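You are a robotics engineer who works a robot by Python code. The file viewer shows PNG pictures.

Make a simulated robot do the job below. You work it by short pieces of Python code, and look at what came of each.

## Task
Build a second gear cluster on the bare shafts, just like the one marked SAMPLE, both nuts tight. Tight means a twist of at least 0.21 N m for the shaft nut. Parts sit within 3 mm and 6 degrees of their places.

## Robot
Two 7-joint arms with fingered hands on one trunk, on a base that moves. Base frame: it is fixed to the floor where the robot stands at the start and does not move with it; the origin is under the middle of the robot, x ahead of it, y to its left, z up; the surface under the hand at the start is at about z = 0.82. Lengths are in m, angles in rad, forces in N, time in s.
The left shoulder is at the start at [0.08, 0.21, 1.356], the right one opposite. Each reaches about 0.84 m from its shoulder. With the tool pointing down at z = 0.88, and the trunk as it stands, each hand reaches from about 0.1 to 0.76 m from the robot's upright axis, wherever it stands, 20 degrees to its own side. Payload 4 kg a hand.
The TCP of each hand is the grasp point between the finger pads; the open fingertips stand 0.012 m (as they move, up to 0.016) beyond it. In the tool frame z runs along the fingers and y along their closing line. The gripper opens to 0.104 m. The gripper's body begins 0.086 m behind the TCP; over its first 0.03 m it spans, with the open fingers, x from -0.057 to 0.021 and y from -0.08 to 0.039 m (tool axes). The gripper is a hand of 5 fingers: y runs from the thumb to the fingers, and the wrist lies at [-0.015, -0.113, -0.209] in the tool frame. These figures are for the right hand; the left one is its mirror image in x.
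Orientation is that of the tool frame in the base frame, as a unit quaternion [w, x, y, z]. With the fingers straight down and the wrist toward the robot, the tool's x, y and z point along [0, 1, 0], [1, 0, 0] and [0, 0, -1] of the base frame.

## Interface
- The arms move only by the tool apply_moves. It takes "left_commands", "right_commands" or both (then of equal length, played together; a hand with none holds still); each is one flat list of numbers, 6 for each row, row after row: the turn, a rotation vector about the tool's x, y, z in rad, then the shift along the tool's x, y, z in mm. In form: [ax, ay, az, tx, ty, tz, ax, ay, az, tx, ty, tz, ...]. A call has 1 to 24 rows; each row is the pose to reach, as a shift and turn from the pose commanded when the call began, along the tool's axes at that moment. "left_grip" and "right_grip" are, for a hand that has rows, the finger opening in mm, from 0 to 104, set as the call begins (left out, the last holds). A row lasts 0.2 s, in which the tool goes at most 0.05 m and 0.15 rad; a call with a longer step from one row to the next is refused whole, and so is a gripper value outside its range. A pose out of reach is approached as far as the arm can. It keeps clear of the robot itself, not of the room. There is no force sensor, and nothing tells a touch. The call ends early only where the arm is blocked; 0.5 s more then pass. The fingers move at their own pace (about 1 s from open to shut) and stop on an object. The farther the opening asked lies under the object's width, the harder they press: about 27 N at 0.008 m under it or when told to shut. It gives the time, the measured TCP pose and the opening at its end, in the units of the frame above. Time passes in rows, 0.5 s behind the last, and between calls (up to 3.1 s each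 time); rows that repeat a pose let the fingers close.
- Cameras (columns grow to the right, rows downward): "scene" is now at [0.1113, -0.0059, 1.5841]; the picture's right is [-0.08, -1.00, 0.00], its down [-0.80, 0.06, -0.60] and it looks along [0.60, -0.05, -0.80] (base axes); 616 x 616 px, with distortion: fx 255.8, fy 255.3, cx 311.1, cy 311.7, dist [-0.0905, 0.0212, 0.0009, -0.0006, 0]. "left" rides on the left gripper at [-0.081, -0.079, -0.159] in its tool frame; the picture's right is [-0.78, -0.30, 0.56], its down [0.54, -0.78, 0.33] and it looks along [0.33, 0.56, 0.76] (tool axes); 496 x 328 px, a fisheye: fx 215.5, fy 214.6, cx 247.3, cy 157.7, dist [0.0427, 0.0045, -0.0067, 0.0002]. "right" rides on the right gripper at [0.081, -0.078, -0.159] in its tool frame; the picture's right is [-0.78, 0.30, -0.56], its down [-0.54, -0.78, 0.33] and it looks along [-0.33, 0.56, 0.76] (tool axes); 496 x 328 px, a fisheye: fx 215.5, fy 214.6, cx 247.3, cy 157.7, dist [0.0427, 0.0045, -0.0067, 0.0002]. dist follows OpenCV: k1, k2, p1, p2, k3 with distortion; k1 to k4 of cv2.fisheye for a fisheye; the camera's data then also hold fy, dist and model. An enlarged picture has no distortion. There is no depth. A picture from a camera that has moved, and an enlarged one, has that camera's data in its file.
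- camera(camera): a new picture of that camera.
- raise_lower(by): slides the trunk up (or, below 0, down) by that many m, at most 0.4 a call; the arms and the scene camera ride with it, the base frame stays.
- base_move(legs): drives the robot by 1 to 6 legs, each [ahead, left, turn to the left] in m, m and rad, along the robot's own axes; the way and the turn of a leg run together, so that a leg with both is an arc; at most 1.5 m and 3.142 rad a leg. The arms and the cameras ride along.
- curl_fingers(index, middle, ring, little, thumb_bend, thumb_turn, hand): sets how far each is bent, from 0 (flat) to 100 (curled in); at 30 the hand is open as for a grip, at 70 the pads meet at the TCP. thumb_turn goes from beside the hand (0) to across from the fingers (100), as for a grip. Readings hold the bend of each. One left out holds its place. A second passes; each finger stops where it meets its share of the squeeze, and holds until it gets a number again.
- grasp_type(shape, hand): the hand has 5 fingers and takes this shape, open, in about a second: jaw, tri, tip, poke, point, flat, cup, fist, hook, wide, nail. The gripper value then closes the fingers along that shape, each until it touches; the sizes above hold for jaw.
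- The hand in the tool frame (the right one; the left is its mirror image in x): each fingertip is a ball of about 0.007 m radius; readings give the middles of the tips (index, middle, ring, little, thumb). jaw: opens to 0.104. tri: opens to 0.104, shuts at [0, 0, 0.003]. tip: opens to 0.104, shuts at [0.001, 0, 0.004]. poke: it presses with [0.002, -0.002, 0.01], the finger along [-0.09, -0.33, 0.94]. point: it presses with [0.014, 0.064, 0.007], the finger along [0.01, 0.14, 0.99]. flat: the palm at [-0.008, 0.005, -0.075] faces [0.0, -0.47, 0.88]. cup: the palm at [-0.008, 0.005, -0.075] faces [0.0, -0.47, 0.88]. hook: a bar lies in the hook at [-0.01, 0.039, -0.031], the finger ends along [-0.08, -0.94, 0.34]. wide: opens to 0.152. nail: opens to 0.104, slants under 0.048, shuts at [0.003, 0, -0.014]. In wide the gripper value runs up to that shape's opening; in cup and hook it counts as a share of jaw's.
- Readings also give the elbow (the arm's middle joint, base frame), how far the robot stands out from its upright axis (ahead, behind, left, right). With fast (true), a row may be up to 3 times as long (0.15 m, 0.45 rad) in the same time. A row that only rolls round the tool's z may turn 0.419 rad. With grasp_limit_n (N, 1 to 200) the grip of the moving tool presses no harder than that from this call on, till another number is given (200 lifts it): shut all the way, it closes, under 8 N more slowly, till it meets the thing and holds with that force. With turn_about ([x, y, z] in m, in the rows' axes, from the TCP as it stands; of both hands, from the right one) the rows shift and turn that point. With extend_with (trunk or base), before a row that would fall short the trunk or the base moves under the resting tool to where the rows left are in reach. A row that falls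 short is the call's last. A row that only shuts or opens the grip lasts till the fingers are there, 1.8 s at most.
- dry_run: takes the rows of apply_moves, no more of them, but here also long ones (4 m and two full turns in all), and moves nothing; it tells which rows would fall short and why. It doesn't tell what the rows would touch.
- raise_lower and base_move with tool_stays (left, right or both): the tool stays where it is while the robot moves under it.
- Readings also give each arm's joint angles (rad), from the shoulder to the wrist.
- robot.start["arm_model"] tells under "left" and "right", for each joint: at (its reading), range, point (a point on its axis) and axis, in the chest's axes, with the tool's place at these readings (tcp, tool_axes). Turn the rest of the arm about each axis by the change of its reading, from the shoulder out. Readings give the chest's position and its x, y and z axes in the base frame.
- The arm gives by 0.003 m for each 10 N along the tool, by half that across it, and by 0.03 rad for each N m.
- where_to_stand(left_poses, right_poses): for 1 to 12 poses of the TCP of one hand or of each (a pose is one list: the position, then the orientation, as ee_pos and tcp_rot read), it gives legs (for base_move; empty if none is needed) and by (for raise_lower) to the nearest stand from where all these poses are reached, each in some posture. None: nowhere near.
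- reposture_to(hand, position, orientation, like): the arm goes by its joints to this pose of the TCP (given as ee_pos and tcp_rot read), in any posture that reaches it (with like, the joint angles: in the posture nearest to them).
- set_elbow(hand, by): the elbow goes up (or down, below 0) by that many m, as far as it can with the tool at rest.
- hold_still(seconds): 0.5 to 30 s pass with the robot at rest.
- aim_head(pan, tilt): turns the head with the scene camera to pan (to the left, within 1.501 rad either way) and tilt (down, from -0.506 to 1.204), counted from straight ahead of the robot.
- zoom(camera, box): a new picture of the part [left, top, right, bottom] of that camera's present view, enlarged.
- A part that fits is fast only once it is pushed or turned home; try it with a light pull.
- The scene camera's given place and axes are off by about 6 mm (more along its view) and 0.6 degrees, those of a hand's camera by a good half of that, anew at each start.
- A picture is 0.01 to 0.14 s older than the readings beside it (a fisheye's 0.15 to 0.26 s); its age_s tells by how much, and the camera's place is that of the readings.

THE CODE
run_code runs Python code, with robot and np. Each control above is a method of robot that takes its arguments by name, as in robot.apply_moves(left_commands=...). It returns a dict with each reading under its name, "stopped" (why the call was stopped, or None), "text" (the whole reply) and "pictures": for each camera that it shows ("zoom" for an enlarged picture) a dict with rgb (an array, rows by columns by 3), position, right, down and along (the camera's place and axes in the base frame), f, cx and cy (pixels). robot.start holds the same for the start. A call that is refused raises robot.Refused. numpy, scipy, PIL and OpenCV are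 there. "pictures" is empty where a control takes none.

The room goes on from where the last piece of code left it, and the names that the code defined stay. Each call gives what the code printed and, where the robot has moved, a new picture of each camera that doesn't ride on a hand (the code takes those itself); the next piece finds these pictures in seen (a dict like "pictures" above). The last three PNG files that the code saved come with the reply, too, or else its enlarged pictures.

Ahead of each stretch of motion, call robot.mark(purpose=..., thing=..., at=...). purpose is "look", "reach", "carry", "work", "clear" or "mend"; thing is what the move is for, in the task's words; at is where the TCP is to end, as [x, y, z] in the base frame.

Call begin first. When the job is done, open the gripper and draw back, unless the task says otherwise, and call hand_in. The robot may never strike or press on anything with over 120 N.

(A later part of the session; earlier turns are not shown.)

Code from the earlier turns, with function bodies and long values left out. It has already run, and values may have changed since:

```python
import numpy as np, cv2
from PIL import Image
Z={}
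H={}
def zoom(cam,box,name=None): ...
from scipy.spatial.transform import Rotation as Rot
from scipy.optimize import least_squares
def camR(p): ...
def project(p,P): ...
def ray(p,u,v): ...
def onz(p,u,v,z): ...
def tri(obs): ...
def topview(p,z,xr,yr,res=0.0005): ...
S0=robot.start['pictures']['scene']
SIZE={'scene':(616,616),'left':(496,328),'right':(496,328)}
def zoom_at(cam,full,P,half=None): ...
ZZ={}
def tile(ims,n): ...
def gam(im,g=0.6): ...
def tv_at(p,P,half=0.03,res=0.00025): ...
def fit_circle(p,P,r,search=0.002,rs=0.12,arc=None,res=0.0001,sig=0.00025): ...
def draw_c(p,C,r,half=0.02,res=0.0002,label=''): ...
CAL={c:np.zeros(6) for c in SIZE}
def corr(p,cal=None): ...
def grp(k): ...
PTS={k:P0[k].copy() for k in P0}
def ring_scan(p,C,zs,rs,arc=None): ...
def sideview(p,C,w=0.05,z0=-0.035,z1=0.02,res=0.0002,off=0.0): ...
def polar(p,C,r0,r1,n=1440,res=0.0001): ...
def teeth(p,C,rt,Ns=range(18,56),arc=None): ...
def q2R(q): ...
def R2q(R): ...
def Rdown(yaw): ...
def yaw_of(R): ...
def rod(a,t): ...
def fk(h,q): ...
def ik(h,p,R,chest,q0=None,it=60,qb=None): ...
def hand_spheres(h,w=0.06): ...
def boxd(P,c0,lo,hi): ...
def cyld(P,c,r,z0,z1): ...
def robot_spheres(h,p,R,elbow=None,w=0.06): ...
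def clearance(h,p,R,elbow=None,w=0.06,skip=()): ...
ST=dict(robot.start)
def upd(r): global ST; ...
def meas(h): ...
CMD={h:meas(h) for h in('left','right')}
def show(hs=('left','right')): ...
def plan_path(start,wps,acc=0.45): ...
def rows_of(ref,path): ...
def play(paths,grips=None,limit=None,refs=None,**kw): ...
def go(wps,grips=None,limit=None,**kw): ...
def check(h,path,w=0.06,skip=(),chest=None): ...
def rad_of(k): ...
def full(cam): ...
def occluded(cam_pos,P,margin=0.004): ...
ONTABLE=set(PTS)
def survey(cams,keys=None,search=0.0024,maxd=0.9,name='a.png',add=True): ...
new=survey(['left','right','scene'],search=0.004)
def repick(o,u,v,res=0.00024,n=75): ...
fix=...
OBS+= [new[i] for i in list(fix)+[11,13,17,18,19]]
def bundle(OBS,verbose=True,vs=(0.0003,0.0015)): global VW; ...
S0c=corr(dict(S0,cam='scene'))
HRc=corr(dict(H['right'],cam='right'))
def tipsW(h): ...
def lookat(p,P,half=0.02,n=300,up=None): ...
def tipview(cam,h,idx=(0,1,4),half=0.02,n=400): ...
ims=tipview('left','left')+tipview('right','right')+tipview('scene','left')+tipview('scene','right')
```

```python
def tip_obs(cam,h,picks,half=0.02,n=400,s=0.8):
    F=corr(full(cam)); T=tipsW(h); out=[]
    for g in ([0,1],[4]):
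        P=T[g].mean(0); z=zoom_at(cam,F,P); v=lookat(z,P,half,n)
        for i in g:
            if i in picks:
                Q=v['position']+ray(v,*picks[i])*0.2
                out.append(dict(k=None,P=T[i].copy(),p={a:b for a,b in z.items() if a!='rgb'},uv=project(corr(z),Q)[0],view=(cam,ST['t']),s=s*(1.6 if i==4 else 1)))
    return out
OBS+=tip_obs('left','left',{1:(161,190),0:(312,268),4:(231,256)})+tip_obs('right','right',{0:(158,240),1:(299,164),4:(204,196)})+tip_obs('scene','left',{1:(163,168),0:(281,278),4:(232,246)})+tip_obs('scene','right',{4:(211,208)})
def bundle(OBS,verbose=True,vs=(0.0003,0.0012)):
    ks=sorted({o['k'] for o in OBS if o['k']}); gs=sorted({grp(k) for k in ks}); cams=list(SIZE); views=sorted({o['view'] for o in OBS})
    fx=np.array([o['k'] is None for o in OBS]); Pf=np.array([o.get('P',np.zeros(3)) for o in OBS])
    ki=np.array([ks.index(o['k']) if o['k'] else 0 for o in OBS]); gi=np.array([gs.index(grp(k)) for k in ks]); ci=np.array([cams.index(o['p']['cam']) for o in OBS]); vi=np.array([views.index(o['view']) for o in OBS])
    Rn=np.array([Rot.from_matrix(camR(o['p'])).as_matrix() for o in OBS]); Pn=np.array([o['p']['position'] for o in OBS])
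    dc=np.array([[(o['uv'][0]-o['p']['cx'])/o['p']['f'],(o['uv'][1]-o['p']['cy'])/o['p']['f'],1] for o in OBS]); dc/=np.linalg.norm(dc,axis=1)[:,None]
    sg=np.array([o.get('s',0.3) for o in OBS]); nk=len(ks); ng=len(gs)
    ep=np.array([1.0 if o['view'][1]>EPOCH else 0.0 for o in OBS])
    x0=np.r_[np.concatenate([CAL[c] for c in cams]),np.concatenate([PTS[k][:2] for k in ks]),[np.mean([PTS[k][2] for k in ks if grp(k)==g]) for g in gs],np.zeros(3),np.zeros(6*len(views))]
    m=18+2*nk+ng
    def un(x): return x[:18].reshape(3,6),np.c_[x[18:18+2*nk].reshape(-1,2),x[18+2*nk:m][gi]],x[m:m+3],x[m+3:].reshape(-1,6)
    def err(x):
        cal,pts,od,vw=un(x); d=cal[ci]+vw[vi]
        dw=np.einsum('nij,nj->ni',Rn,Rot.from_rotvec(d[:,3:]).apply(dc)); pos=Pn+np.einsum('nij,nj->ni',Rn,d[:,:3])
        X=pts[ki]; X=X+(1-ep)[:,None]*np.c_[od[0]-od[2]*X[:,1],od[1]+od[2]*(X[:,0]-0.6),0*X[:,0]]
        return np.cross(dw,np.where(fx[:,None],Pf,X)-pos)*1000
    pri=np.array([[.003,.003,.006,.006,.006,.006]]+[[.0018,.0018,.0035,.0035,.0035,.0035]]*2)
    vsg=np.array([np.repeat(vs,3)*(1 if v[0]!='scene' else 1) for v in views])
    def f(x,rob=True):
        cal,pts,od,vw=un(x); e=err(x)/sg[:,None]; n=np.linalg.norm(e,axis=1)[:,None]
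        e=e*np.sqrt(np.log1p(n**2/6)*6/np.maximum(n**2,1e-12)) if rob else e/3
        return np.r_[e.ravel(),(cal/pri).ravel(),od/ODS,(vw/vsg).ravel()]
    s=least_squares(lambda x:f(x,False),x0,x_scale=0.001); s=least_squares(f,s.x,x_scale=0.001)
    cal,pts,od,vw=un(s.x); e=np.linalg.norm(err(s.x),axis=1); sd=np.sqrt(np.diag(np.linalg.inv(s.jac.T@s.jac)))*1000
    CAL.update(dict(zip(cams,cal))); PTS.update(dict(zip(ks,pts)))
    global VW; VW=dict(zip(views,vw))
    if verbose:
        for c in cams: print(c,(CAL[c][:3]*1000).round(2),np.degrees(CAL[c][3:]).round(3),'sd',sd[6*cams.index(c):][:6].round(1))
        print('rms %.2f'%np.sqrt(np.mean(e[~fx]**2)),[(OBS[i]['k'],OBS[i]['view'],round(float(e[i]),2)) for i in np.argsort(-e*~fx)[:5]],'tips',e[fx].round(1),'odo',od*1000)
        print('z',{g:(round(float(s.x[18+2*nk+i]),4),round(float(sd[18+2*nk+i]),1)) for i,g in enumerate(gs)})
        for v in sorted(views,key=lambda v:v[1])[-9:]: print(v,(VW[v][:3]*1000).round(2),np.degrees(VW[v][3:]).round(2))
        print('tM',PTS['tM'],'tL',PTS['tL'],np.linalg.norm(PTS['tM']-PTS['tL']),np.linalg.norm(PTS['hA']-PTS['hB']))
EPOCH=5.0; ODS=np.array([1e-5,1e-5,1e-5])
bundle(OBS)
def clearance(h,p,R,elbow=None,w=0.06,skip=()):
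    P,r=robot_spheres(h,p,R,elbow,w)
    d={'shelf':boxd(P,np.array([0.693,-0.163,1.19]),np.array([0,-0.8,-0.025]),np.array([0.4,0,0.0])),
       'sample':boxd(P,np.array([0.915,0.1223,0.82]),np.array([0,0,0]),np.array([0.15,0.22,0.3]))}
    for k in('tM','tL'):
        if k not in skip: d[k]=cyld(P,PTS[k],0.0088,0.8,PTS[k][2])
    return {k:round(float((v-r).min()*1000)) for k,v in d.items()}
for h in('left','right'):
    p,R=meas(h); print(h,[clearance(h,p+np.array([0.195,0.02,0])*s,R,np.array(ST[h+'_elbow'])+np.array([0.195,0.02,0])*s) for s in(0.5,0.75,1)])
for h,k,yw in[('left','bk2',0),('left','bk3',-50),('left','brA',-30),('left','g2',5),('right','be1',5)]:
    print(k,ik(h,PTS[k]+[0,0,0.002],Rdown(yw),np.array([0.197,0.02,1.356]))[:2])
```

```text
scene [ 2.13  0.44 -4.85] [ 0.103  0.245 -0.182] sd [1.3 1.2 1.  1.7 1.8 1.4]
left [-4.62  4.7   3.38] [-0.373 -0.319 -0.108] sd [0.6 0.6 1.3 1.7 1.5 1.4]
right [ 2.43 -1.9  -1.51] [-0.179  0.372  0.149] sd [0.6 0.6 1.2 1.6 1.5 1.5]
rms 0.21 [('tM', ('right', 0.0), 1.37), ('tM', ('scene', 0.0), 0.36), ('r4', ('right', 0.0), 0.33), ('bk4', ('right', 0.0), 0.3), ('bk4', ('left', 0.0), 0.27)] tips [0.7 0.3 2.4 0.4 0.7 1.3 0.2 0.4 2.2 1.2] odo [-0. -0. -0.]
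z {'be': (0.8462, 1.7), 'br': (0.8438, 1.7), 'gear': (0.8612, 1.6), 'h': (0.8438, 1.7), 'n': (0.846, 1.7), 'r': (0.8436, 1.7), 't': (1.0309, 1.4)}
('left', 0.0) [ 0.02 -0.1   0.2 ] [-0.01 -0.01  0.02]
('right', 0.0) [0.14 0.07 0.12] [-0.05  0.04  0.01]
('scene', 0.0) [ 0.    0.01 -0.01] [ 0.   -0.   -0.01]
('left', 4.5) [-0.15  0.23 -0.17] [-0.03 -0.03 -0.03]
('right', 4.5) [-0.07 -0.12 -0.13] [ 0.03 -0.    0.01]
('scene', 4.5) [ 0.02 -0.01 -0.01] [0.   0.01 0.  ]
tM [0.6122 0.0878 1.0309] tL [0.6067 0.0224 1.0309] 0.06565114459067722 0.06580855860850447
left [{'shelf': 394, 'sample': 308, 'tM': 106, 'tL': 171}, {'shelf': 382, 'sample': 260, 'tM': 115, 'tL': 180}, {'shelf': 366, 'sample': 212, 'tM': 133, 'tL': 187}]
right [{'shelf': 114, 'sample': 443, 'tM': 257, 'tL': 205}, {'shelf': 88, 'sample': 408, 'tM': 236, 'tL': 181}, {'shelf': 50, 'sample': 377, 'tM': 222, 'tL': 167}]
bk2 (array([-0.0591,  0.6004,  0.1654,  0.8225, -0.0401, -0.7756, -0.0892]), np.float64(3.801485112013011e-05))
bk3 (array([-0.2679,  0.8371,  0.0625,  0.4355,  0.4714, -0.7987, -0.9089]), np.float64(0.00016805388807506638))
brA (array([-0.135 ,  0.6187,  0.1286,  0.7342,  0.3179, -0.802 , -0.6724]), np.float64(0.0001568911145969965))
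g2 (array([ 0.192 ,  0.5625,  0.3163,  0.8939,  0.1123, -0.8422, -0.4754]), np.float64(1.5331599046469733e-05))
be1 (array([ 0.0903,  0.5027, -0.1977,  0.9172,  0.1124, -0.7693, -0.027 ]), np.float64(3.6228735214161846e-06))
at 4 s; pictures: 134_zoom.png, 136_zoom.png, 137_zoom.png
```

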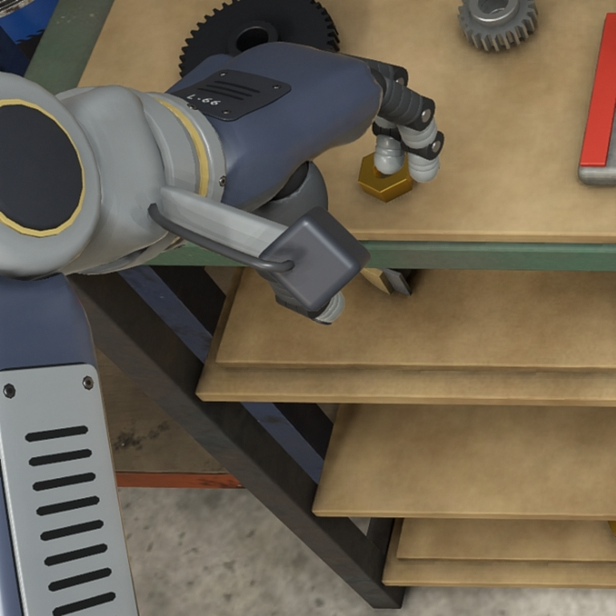

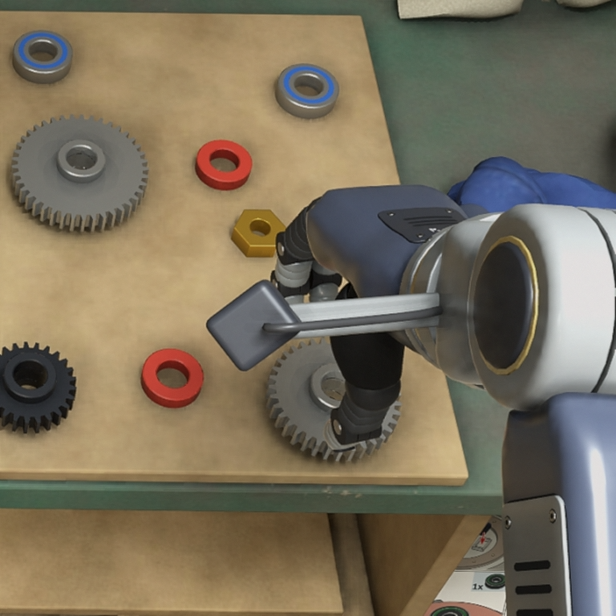

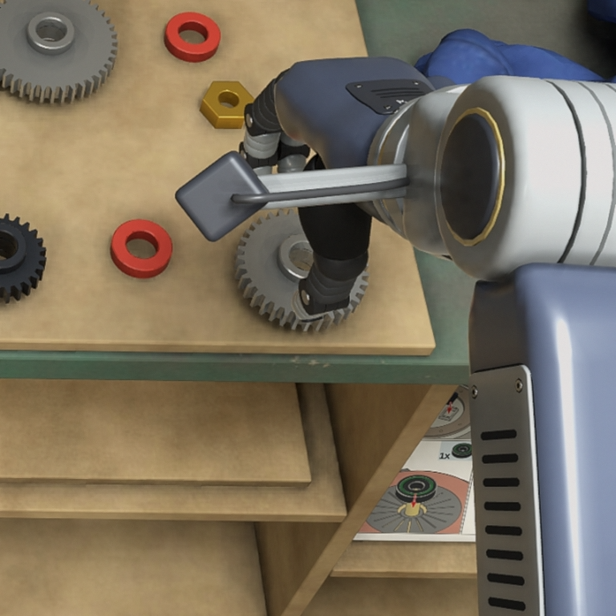

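```python
robot.mark(purpose='reach',thing='bearing',at=[0.665,-0.215,0.98])
before={h:meas(h) for h in('left','right')}
r=upd(robot.base_move(legs=[[0.19,0.02,0]]))
print(r['text'])
for h in CMD: CMD[h]=meas(h)
new=survey(['left','right','scene'],search=0.004)
```

```text
t: 6.8
left_ee_pos: [0.6534, 0.2429, 0.9804]
left_tcp_rot: [0.002, 0.819, 0.574, -0.001]
left_grip_width: 0.0617
left_shape: tri
left_bend: [46.0, 47.0, 95.0, 96.0, 46.0, 100.0]
left_fingertips: [[-0.0088, 0.0381, 0.0038], [0.0091, 0.0378, 0.0039], [0.0255, -0.0069, -0.0551], [0.0356, -0.008, -0.0621], [0.0006, -0.0384, 0.003]]
left_joint angles: [0.22, 0.11, 0.023, 1.857, 0.346, -1.414, -0.545]
left_elbow: [0.288, 0.2309, 1.0559]
right_ee_pos: [0.6685, -0.219, 0.9801]
right_tcp_rot: [0.001, 0.708, 0.706, 0.001]
right_grip_width: 0.053
right_shape: tri
right_bend: [49.0, 50.0, 95.0, 96.0, 50.0, 100.0]
right_fingertips: [[0.0085, 0.034, 0.004], [-0.0085, 0.0338, 0.0035], [-0.025, -0.0079, -0.0551], [-0.0368, -0.008, -0.0619], [0.0, -0.0354, 0.0029]]
right_joint angles: [0.284, 0.103, -0.147, 1.859, 0.099, -1.314, -0.126]
right_elbow: [0.286, -0.1967, 1.0557]
trunk travel left (down, up): [-0.731, 0.109]
robot x, y, heading: [0.191, 0.0195, -0.002]
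stands out: [0.542, 0.27, 0.327, 0.299]
chest position: [0.1968, 0.0184, 1.3552]
chest axes: [[1.0, -0.0032, -0.0023], [0.0032, 1.0, -0.0001], [0.0023, 0.0001, 1.0]]
head pan, tilt: [-0.077, 0.927]
[(0, 'bk2', 'l', [-1.5, 0.1]), (1, 'bk3', 'l', [-1.6, 0.5]), (2, 'brA', 'l', [-1.7, 0.6]), (3, 'brB', 'l', [-1.5, 0.4]), (4, 'g1', 'l', [-1.3, 0.6]), (5, 'hA', 'l', [-1.8, 0.7]), (6, 'hB', 'l', [-1.6, 0.7]), (7, 'n1', 'l', [-1.3, 1.0]), (8, 'r1', 'l', [-1.7, 0.6]), (9, 'tM', 'l', [-1.1, 1.0]), (10, 'be1', 'r', [-0.9, -0.1]), (11, 'be2', 'r', [-0.9, -0.6]), (12, 'bk3', 'r', [-0.7, 0.7]), (13, 'bk4', 'r', [-1.8, 0.3]), (14, 'brB', 'r', [-1.2, 0.6]), (15, 'g4', 'r', [-1.1, -0.1]), (16, 'r2', 'r', [-1.1, -0.5]), (17, 'r4', 'r', [-0.9, 1.2]), (18, 'bk1', 's', [0.3, 0.0]), (19, 'bk3', 's', [0.2, -0.1]), (20, 'bk4', 's', [0.7, 0.8]), (21, 'brB', 's', [0.3, -0.0]), (22, 'g1', 's', [0.2, 0.0]), (23, 'g4', 's', [0.3, -0.0]), (24, 'hA', 's', [0.1, -0.1]), (25, 'hB', 's', [0.4, 0.0]), (26, 'n1', 's', [0.2, -0.0]), (27, 'n2', 's', [0.1, -0.1]), (28, 'r4', 's', [0.0, 0.2]), (29, 'tL', 's', [0.3, -0.0]), (30, 'tM', 's', [0.6, 0.0])]
at 7 s; pictures: scene, a.png
```

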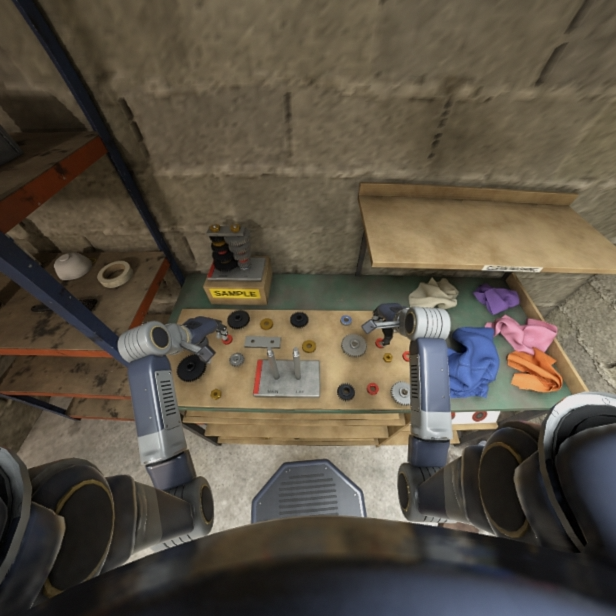

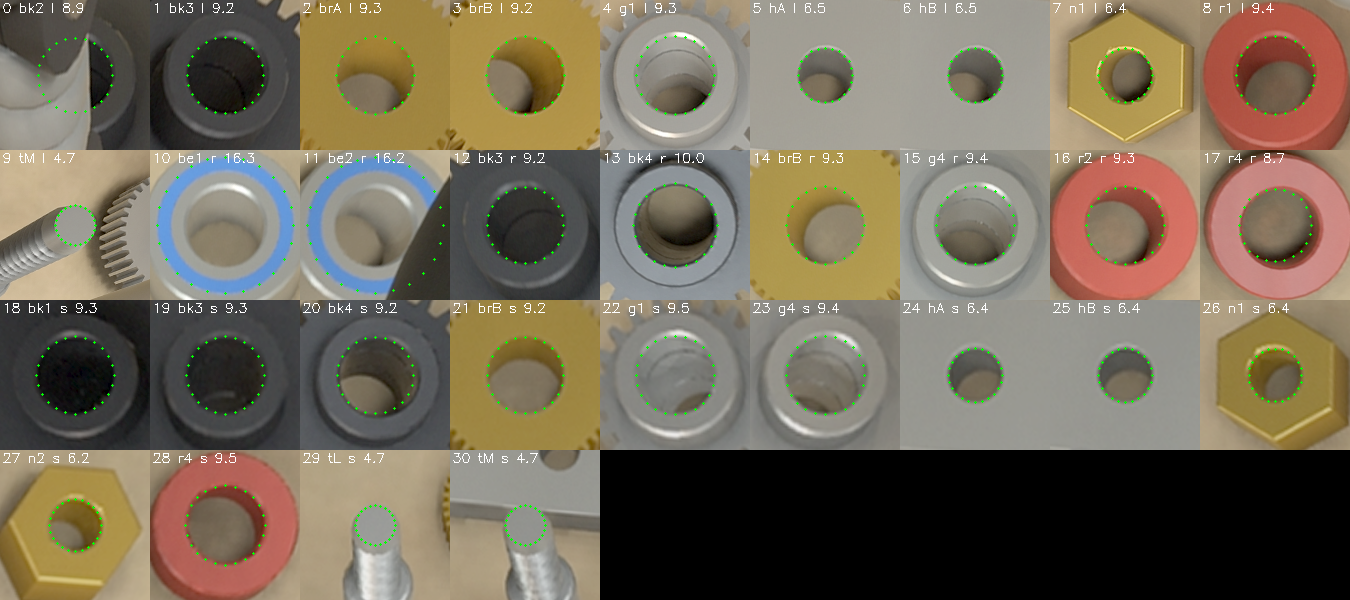

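```python
OBS+=[o for i,o in enumerate(new) if i not in(0,17,20,13)]
def rad_of(k):
    if k[:2]=='be': return 0.0161
    return {'n':0.0063,'h':0.0064,'t':0.0048}.get(k[0],0.00925)
bundle(OBS,vs=(0.0003,0.0015))
for k in PTS: print(k,PTS[k])
ims=[]
for k,c,off in [('r2','right',0.0168),('be1','right',0.019),('brA','left',0.0228),('bk3','left',0.0147),('hA','left',0.0),('n2','scene',0.014)]:
    im=gam(sideview(ZZ[k,c],PTS[k],0.02,-0.02,0.005,0.0001,off))
    for z in range(0,25,5): cv2.line(im,(190,z*10),(210,z*10),(0,255,0),1)
    cv2.putText(im,k,(2,14),0,0.6,(255,255,255),1); ims.append(im)
Image.fromarray(tile(ims,3)).save('b.png')
ims=[]
for k in ['tM','tL']:
  for p in [dict(Z['Lmid'],cam='left'),ZZ[k,'scene'],ZZ[k,'left']]:
    im=gam(sideview(p,PTS[k],0.015,-0.06,0.012,0.0001))
    for z in range(0,7): cv2.line(im,(145,120+z*100),(155,120+z*100),(0,255,0),1)
    for d in (-8.75,8.75): cv2.line(im,(150+int(d*10),600),(150+int(d*10),660),(255,0,0),1)
    for d in (-5.75,5.75): cv2.line(im,(150+int(d*10),200),(150+int(d*10),260),(255,0,0),1)
    ims.append(im)
Image.fromarray(tile(ims,6)).save('c.png')
z=zoom_at('left',corr(full('left')),PTS['tM']-[0,0,0.01]); Image.fromarray(gam(lookat(z,PTS['tM']-[0,0,0.014],0.022,800)['rgb'],0.8)).save('a.png')
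```

```text
scene [ 2.78  0.07 -4.08] [ 0.053  0.172 -0.222] sd [1.1 1.  0.9 1.5 1.6 1.3]
left [-4.37  4.02  2.02] [-0.421 -0.339 -0.15 ] sd [0.5 0.5 1.1 1.4 1.3 1.3]
right [ 2.22 -1.92 -2.07] [-0.111  0.3    0.121] sd [0.5 0.5 1.  1.4 1.4 1.4]
rms 0.20 [('tM', ('right', 0.0), 1.5), ('bk4', ('right', 0.0), 0.37), ('r4', ('right', 0.0), 0.34), ('tM', ('scene', 6.8), 0.3), ('r4', ('scene', 0.0), 0.27)] tips [1.  0.6 2.8 0.  0.3 1.5 0.2 0.4 2.3 1.5] odo [ 0.0004 -0.0002  0.    ]
z {'be': (0.8485, 1.2), 'br': (0.8464, 1.1), 'gear': (0.8636, 1.1), 'h': (0.8463, 1.2), 'n': (0.8483, 1.1), 'r': (0.846, 1.1), 't': (1.0322, 1.0)}
('left', 0.0) [-0.    0.1   0.32] [-0.07 -0.01  0.05]
('right', 0.0) [0.2  0.15 0.05] [-0.1   0.04 -0.02]
('scene', 0.0) [ 0.   -0.03  0.07] [ 0.02  0.   -0.02]
('left', 4.5) [-0.24  0.35 -0.4 ] [-0.04 -0.02 -0.04]
('right', 4.5) [ 0.06 -0.06 -0.45] [0.06 0.02 0.02]
('scene', 4.5) [ 0.02 -0.03 -0.01] [0.03 0.02 0.01]
('left', 6.8) [ 0.12 -0.35  0.1 ] [ 0.03 -0.04 -0.04]
('right', 6.8) [-0.2  -0.14  0.38] [0.02 0.   0.02]
('scene', 6.8) [ 0.    0.06 -0.07] [-0.04 -0.01 -0.01]
tM [0.6109 0.0878 1.0322] tL [0.6054 0.0225 1.0322] 0.06547387934950043 0.0655209475331609
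bk2 [0.8363 0.2231 0.8636]
brA [0.8152 0.1241 0.8464]
bk3 [0.8192 0.0086 0.8636]
be1 [ 0.8086 -0.157   0.8485]
be2 [ 0.7658 -0.3262  0.8485]
g2 [0.7982 0.3758 0.8636]
r1 [0.7609 0.2566 0.846 ]
brB [ 0.7146 -0.0182  0.8464]
g4 [ 0.7021 -0.1656  0.8636]
r2 [ 0.7081 -0.2591  0.846 ]
n2 [ 0.6524 -0.2693  0.8483]
r3 [ 0.6517 -0.3379  0.846 ]
g1 [0.6783 0.2148 0.8636]
bk1 [0.659  0.3561 0.8636]
n1 [0.5721 0.2697 0.8483]
bk4 [ 0.5492 -0.1149  0.8636]
r4 [ 0.5545 -0.1984  0.846 ]
g3 [ 0.5298 -0.2834  0.8636]
hA [0.7456 0.168  0.8463]
hB [0.7387 0.1029 0.8463]
tM [0.6109 0.0878 1.0322]
tL [0.6054 0.0225 1.0322]
at 7 s; pictures: b.png, c.png, a.png
```

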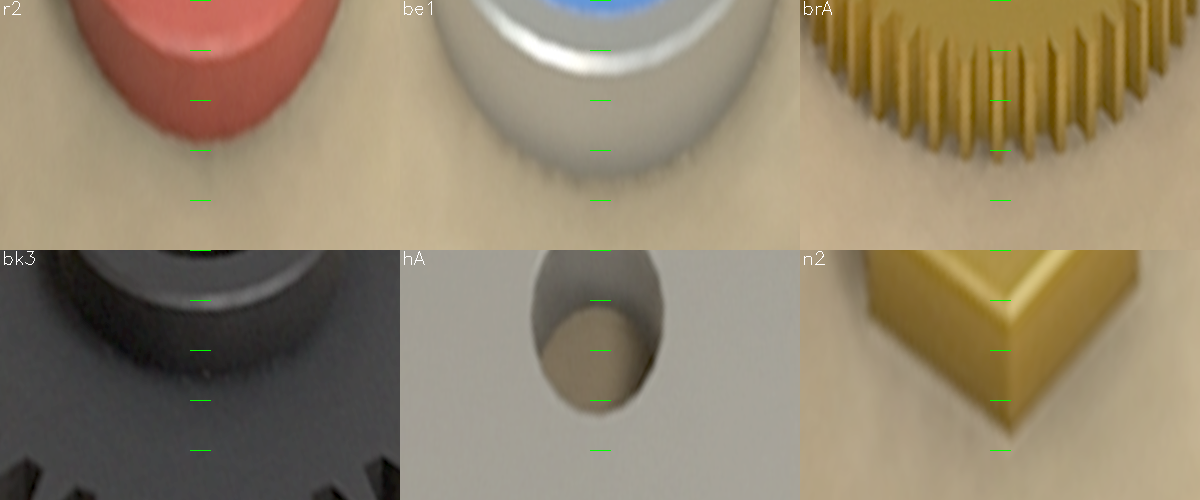

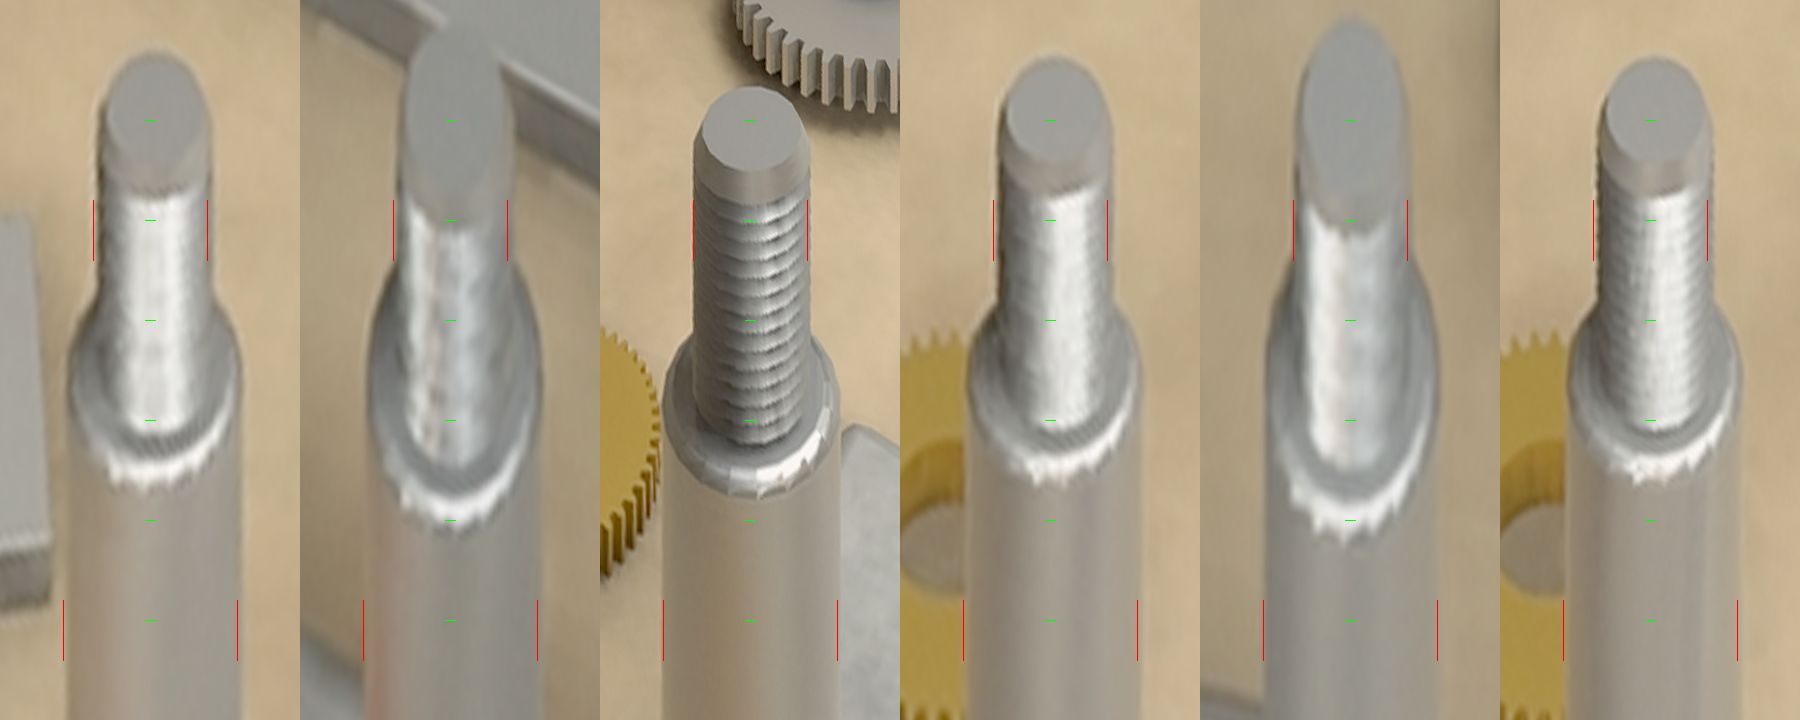

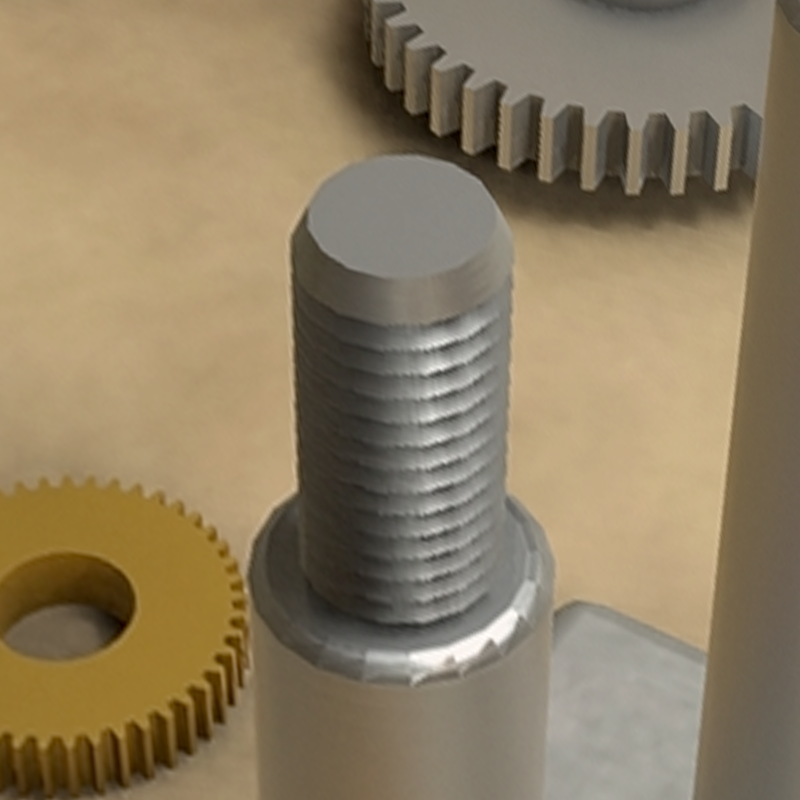

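```python
def check2(paths,ws=None,skip=()):
    n=max(len(v) for v in paths.values()); chest=np.array(ST['chest position']); out={}
    q={h:ST[h+'_joint angles'] for h in('left','right')}
    for i in range(n):
        S={}
        for h in('left','right'):
            p,R=(paths[h][min(i,len(paths[h])-1)] if h in paths else meas(h)); w=(ws or {}).get(h,ST[h+'_grip_width'])
            q[h],e,el,wr=ik(h,p,R,chest,q[h]); S[h]=robot_spheres(h,p,R,el,w)
            if h in paths:
                for k,v in clearance(h,p,R,el,w,skip).items(): out[h[0]+':'+k]=min(out.get(h[0]+':'+k,999),v)
                if e>0.001: out[h[0]+':IK']=max(out.get(h[0]+':IK',0),round(e*1000))
        d=np.linalg.norm(S['left'][0][:,None]-S['right'][0][None],axis=2)-S['left'][1][:,None]-S['right'][1][None]
        out['hands']=min(out.get('hands',999),round(d.min()*1000))
    return {k:v for k,v in out.items() if v<80 or 'IK' in k},n
def paths_of(wps): return {h:plan_path(meas(h),w) for h,w in wps.items()}
def at(k,z): return np.array([PTS[k][0],PTS[k][1],z])
wp={'right':[([0.74,-0.185,0.905],Rdown(3),0.2,0.06),(at('be1',0.88),Rdown(5),0.2)],'left':[(at('g1',0.895),Rdown(-20),0.2)]}
P=paths_of(wp); print(check2(P))
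robot.mark(purpose='reach',thing='bearing (right hand), smallest grey gear (left hand)',at=at('be1',0.88).tolist())
play(P); show()
new=survey(['left','right','scene'],search=0.002)
```

```text
({'l:tM': 62, 'r:shelf': 14}, 7)
left [0.6795 0.2141 0.8949] yaw -19.95 z [ 0.0011 -0.0016 -1.    ] w 0.0617 m-c [ 1.2 -0.7 -0.1] [-0.09 -0.07  0.05] q [ 0.16  0.09 -0.03  1.58  0.32 -1.09 -0.54] el [0.2804, 0.2305, 1.0562]
right [ 0.8087 -0.1575  0.8802] yaw 4.78 z [ 0.0001 -0.0028 -1.    ] w 0.0531 m-c [ 0.1 -0.5  0.2] [-0.16 -0.01 -0.22] q [ 0.11  0.48 -0.22  1.06  0.1  -0.88  0.  ] el [0.3929, -0.2102, 1.0818]
t 8.6 chest [0.1968, 0.0184, 1.3552]
[(0, 'bk1', 'l', [-0.3, -1.8]), (1, 'bk3', 'l', [-1.3, -0.1]), (2, 'brA', 'l', [-1.2, -0.7]), (3, 'brB', 'l', [-0.6, -0.0]), (4, 'g1', 'l', [-0.5, -1.1]), (5, 'hA', 'l', [-0.8, -0.8]), (6, 'hB', 'l', [-0.8, -0.5]), (7, 'n1', 'l', [0.2, -1.1]), (8, 'r1', 'l', [-0.8, -1.6]), (9, 'be1', 'r', [0.6, 1.1]), (10, 'be2', 'r', [1.2, 2.2]), (11, 'bk3', 'r', [0.1, -0.3]), (12, 'g4', 'r', [1.0, 1.0]), (13, 'bk3', 's', [0.9, -0.1]), (14, 'bk4', 's', [0.8, 0.4]), (15, 'brB', 's', [1.0, -0.1]), (16, 'g4', 's', [1.0, -0.0]), (17, 'hA', 's', [1.0, -0.2]), (18, 'hB', 's', [1.1, -0.1]), (19, 'n1', 's', [1.0, -0.2]), (20, 'r4', 's', [0.9, 0.2]), (21, 'tL', 's', [1.0, -0.1]), (22, 'tM', 's', [-1.3, -0.6])]
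at 9 s; pictures: scene, a.png
```

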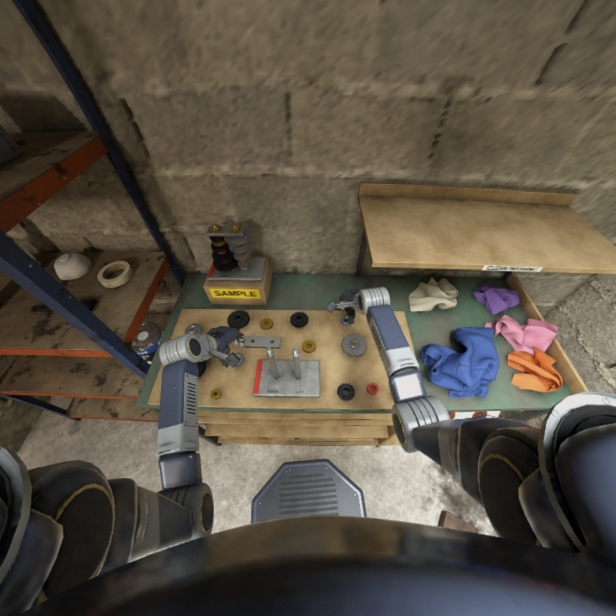

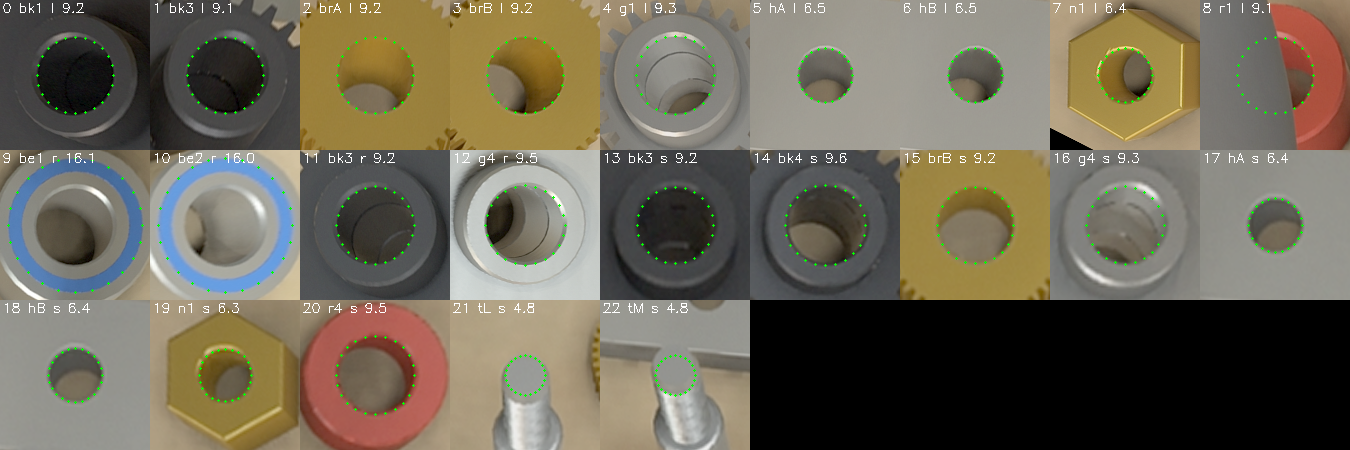

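```python
OBS+=[o for i,o in enumerate(new) if i not in(8,14,22)]
bundle(OBS,vs=(0.0004,0.0018))
for k in('be1','be2','g1','r1'): print(k,PTS[k])
ims=tipview('left','left')+tipview('right','right')
Image.fromarray(tile(ims,4)).save('a.png')
ims=[]
for h in('left','right'):
    p,R=meas(h); z=zoom_at(h,corr(full(h)),p+[0,0,-0.012],70); ims.append(gam(lookat(z,p+[0,0,-0.012],0.05,600)['rgb'],0.8))
Image.fromarray(tile(ims,2)).save('b.png')
```

```text
scene [ 2.51 -0.12 -4.58] [ 0.031  0.199 -0.214] sd [1.  0.9 0.9 1.4 1.4 1.3]
left [-4.7   4.22  2.98] [-0.413 -0.327 -0.132] sd [0.5 0.5 1.1 1.3 1.3 1.3]
right [ 2.59 -2.03 -1.34] [-0.157  0.291  0.117] sd [0.5 0.5 1.  1.4 1.4 1.3]
rms 0.18 [('tM', ('right', 0.0), 1.45), ('bk4', ('right', 0.0), 0.31), ('tM', ('scene', 0.0), 0.3), ('r4', ('right', 0.0), 0.28), ('tM', ('scene', 6.8), 0.27)] tips [0.7 0.3 2.5 0.3 0.5 1.3 0.3 0.4 2.2 1.3] odo [ 0.0004 -0.0002  0.    ]
z {'be': (0.8464, 1.1), 'br': (0.8448, 1.0), 'gear': (0.862, 1.0), 'h': (0.8446, 1.1), 'n': (0.8466, 1.0), 'r': (0.8443, 1.0), 't': (1.0311, 1.0)}
('left', 4.5) [-0.17  0.51 -0.46] [-0.05  0.02 -0.03]
('right', 4.5) [-0.04 -0.07 -0.54] [0.03 0.   0.01]
('scene', 4.5) [ 0.03 -0.04  0.  ] [0.03 0.02 0.02]
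('left', 6.8) [ 0.27 -0.47  0.4 ] [ 0.02 -0.04 -0.03]
('right', 6.8) [-0.43 -0.28  0.84] [0.04 0.03 0.01]
('scene', 6.8) [0.   0.06 0.03] [-0.01 -0.   -0.01]
('left', 8.6) [-0.36  0.16 -0.2 ] [-0.02 -0.09 -0.01]
('right', 8.6) [ 0.41  0.16 -0.34] [-0.03  0.01  0.03]
('scene', 8.6) [ 0.    0.02 -0.14] [-0.03  0.   -0.01]
tM [0.6118 0.0879 1.0311] tL [0.6064 0.0225 1.0311] 0.06563272234108991 0.06568257192941582
be1 [ 0.8104 -0.1576  0.8464]
be2 [ 0.7676 -0.3276  0.8464]
g1 [0.6794 0.2151 0.862 ]
r1 [0.7623 0.2571 0.8443]
at 9 s; pictures: a.png, b.png
```

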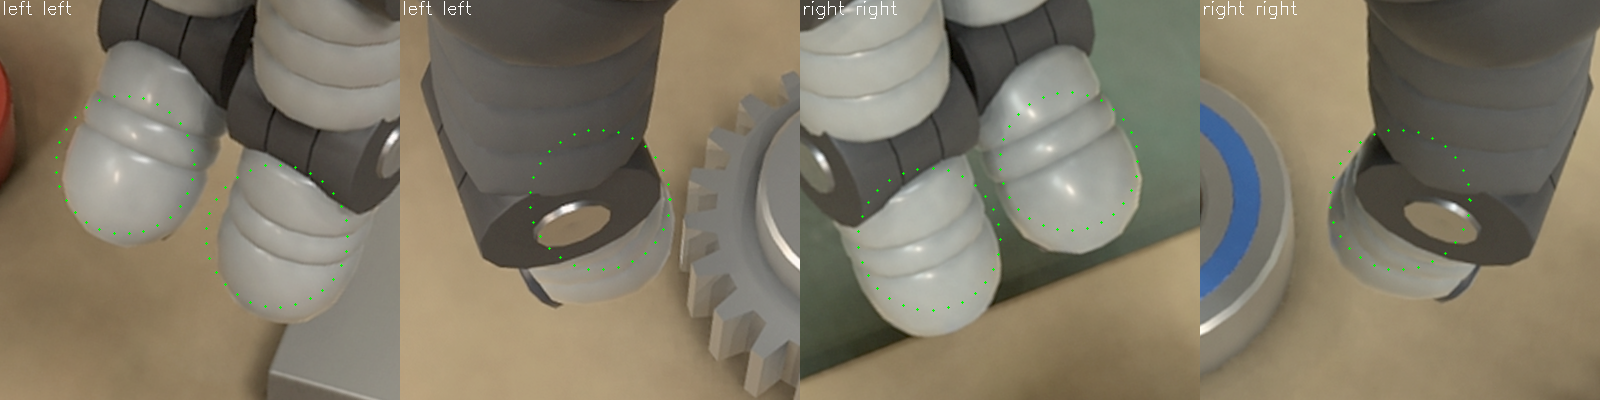

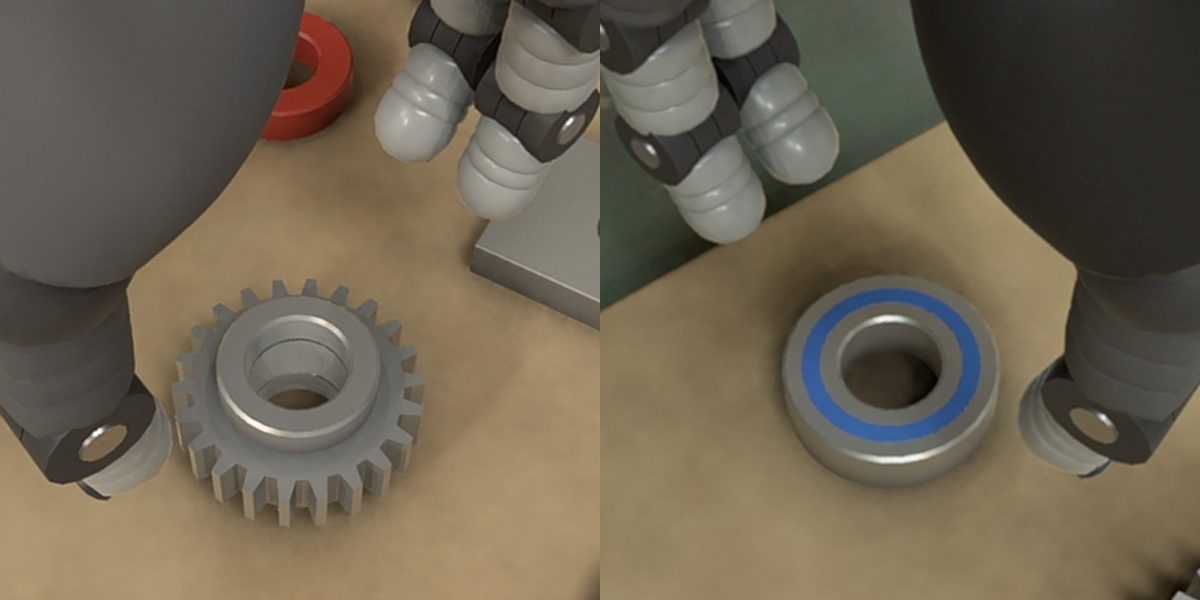

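```python
def cam_in_tool(F,p,R): return R.T@(F['position']-p)*1000, np.degrees(Rot.from_matrix(R.T@camR(F)).as_rotvec())
for h in('left','right'):
    print(h,'start',*cam_in_tool(H[h],np.array(robot.start[h+'_ee_pos']),q2R(robot.start[h+'_tcp_rot'])))
    o=[o for o in OBS if o['view']==(h,4.5)][0]; print(h,'4.5',*cam_in_tool(o['p'],*before[h]))
    F=full(h); print(h,'now',*cam_in_tool(F,*meas(h)))
    for o in OBS:
        if o['k'] is None and o['view']==(h,4.5):
            pc=corr(o['p']); d=ray(pc,*o['uv']); v=o['P']-pc['position']; print('  miss in tool',before[h][1].T@(d*(d@v)-v)*1000,'tip',before[h][1].T@(o['P']-before[h][0])*1000)
r=robot.camera(camera='right'); print(r['text'])
```

```text
left start [ -82.6116  -79.1305 -158.0768] [ -38.6323  -38.721  -143.714 ]
left 4.5 [ -82.7692  -77.1507 -158.0314] [ -38.5652  -38.561  -143.6493]
left now [ -83.1794  -78.3391 -157.6331] [ -38.4663  -38.5007 -143.6641]
  miss in tool [-1.0761  0.3627  0.1802] tip [-8.8 38.1  3.8]
  miss in tool [-0.7142  0.6264 -0.0769] tip [ 9.1 37.8  3.9]
  miss in tool [-2.5753  0.3354  1.0996] tip [  0.6 -38.4   3. ]
right start [  80.0981  -79.4488 -156.9746] [-38.5156  38.6788 143.5071]
right 4.5 [  79.8213  -79.571  -157.2504] [-38.688   38.6265 143.4815]
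right now [  81.8476  -81.6425 -157.0223] [-38.6785  38.5057 143.4611]
  miss in tool [-0.3593 -0.1678 -0.0415] tip [ 8.5 34.   4. ]
  miss in tool [-0.5621 -0.2109 -0.1598] tip [-8.5 33.8  3.5]
  miss in tool [1.0344 0.7619 0.2934] tip [  0.  -35.4   2.9]
taken
at 9 s; pictures: none, as the robot has not moved
```

```python
MNT={'right':(np.array([0.0802,-0.0796,-0.1577]),Rot.from_rotvec(np.radians([-38.6,38.6,143.53])).as_matrix()),
     'left':(np.array([-0.0813,-0.0778,-0.1585]),Rot.from_rotvec(np.radians([-38.58,-38.6,-143.63])).as_matrix())}
FP={}
def rmeas(h): return np.array(ST[h+'_ee_pos']),q2R(ST[h+'_tcp_rot'])
def meas(h):
    if FP.get(h,(None,))[0]!=ST['t']: FP[h]=(ST['t'],full(h))
    F=FP[h][1]; R=Rot.from_matrix(camR(F)).as_matrix()@MNT[h][1].T
    return F['position']-R@MNT[h][0],R
for h in CMD:
    print(h,meas(h)[0],rmeas(h)[0]); CMD[h]=meas(h)
def local(h,k,search=0.002,P=None,r=None,rs=0.04):
    """the part's bore as this hand's camera sees it now"""
    meas(h); F=corr(FP[h][1]); P=PTS[k] if P is None else P
    z=corr(zoom_at(h,F,P)); C,rr,s=fit_circle(z,P,r or rad_of(k),search=search,rs=rs)
    return C,rr,z
Cb,_,_=local('right','be1'); Cg,_,_=local('left','g1'); print(Cb,Cg)
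BOARD=0.8342
def grasp_pt(C,yaw,rad,z):
    off=(rad+0.007-np.sqrt((rad+0.007)**2-0.0085**2))/2
    p=np.array([C[0],C[1],z])-Rdown(yaw)[:,1]*off; return p
wp={'right':[(grasp_pt(Cb,5,0.019,BOARD+0.0125),Rdown(5),0.08)],'left':[(grasp_pt(Cg,-20,0.023,BOARD+0.0185),Rdown(-20),0.08)]}
P=paths_of(wp); print(check2(P))
robot.mark(purpose='reach',thing='bearing (right hand), smallest grey gear (left hand)',at=wp['right'][0][0].tolist())
play(P); show()
def handview(h,dz=-0.003,half=0.05,n=600,box=70):
    p,R=meas(h); z=zoom_at(h,corr(FP[h][1]),p+[0,0,dz],box); return gam(lookat(z,p+[0,0,dz],half,n)['rgb'],0.8)
Image.fromarray(tile([handview('left'),handview('right')],2)).save('b.png')
print(wp['right'][0][0],wp['left'][0][0],local('right','be1')[:2],local('left','g1')[:2])
```

```text
left [0.6781 0.2124 0.8938] [0.6795 0.2141 0.8949]
right [ 0.8065 -0.1562  0.8796] [ 0.8087 -0.1575  0.8802]
[ 0.8104 -0.1571  0.8464] [0.679  0.2146 0.862 ]
({'l:tM': 57, 'r:shelf': 31}, 4)
left [0.6789 0.216  0.8517] yaw -19.96 z [-0.0004  0.0059 -1.    ] w 0.0617 m-c [ 0.5  1.2 -1. ] [0.34 0.02 0.04] q [ 0.16  0.08 -0.03  1.46  0.34 -0.97 -0.59] el [0.277, 0.2269, 1.0568]
right [ 0.8096 -0.1596  0.8457] yaw 4.74 z [-0.0024  0.0043 -1.    ] w 0.0531 m-c [-0.1 -2.5 -1. ] [ 0.24  0.14 -0.26] q [ 0.1   0.5  -0.22  0.93  0.12 -0.77 -0.02] el [0.3949, -0.2081, 1.084]
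t 9.9 chest [0.1967, 0.0184, 1.3553]
[ 0.8097 -0.1571  0.8467] [0.6785 0.2148 0.8527] (array([ 0.8101, -0.1571,  0.8464]), np.float64(0.016130886282142525)) (array([0.6793, 0.2151, 0.862 ]), np.float64(0.009719944730961818))
at 10 s; pictures: scene, b.png
```

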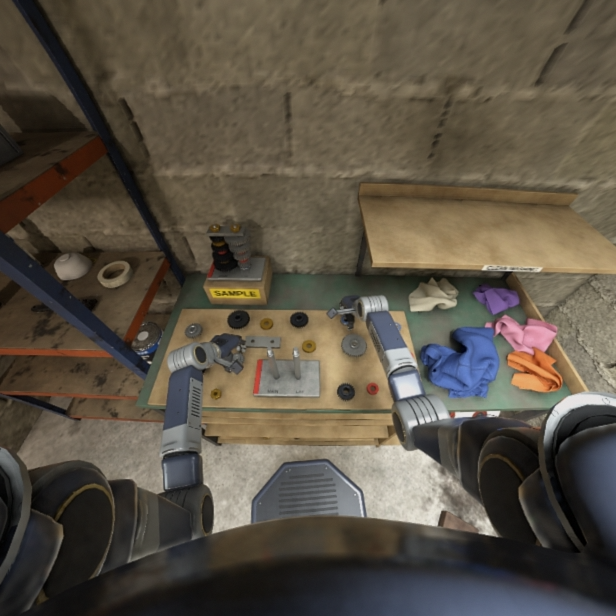

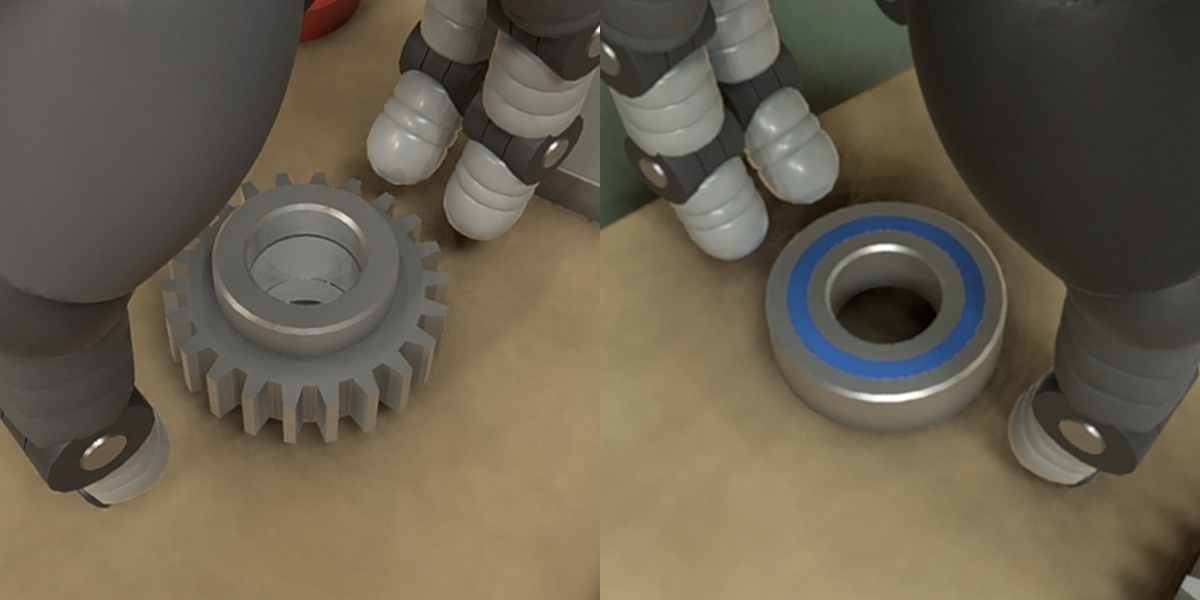

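```python
pr,Rr=meas('right'); pl,Rl=meas('left')
robot.mark(purpose='reach',thing='bearing (right hand), smallest grey gear (left hand)',at=pr.tolist())
r=play({'right':[(pr+[0,0.0015,0],Rr)]*5,'left':[(pl,Rl)]*5},{'right':0,'left':0},limit=12); show()
for h in('left','right'): print(ST[h+'_fingertips'],ST[h+'_bend'])
Image.fromarray(tile([handview('left'),handview('right')],2)).save('b.png')
def intool(h,C):
    p,R=meas(h); return R.T@(C-p)
for h,k in(('right','be1'),('left','g1')):
    C,rr,z=local(h,k,0.003); print(h,C,rr,intool(h,C)*1000)
```

```text
left [0.6789 0.2161 0.8524] yaw -20.02 z [-0.0015  0.0065 -1.    ] w 0.0358 m-c [ 0.4  1.3 -0.3] [ 0.37  0.08 -0.02] q [ 0.16  0.08 -0.02  1.46  0.34 -0.97 -0.59] el [0.277, 0.2269, 1.0568]
right [ 0.8116 -0.1568  0.8449] yaw 4.76 z [ 0.0001  0.0051 -1.    ] w 0.0333 m-c [ 1.9 -1.2 -1.8] [ 0.29 -0.   -0.24] q [ 0.1   0.5  -0.22  0.92  0.12 -0.76 -0.01] el [0.4002, -0.2082, 1.0842]
t 11.4 chest [0.1969, 0.0183, 1.3552]
[[-0.0088, 0.0242, 0.0039], [0.0074, 0.0252, 0.0035], [0.0254, -0.0075, -0.0579], [0.0358, -0.0085, -0.0641], [0.0003, -0.0255, 0.0028]] [57.0, 57.0, 96.0, 98.0, 56.0, 100.0]
[[0.0093, 0.022, 0.004], [-0.0094, 0.0233, 0.0028], [-0.0253, -0.0064, -0.0584], [-0.036, -0.0077, -0.0646], [0.0005, -0.0245, 0.0034]] [58.0, 58.0, 97.0, 99.0, 56.0, 100.0]
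right [ 0.8114 -0.1568  0.8464] 0.016158588721107845 [ 0.0517 -0.1368 -1.4308]
left [0.6778 0.216  0.862 ] 0.009781159268458243 [-0.414  -1.0369 -9.6306]
at 11 s; pictures: scene, b.png
```

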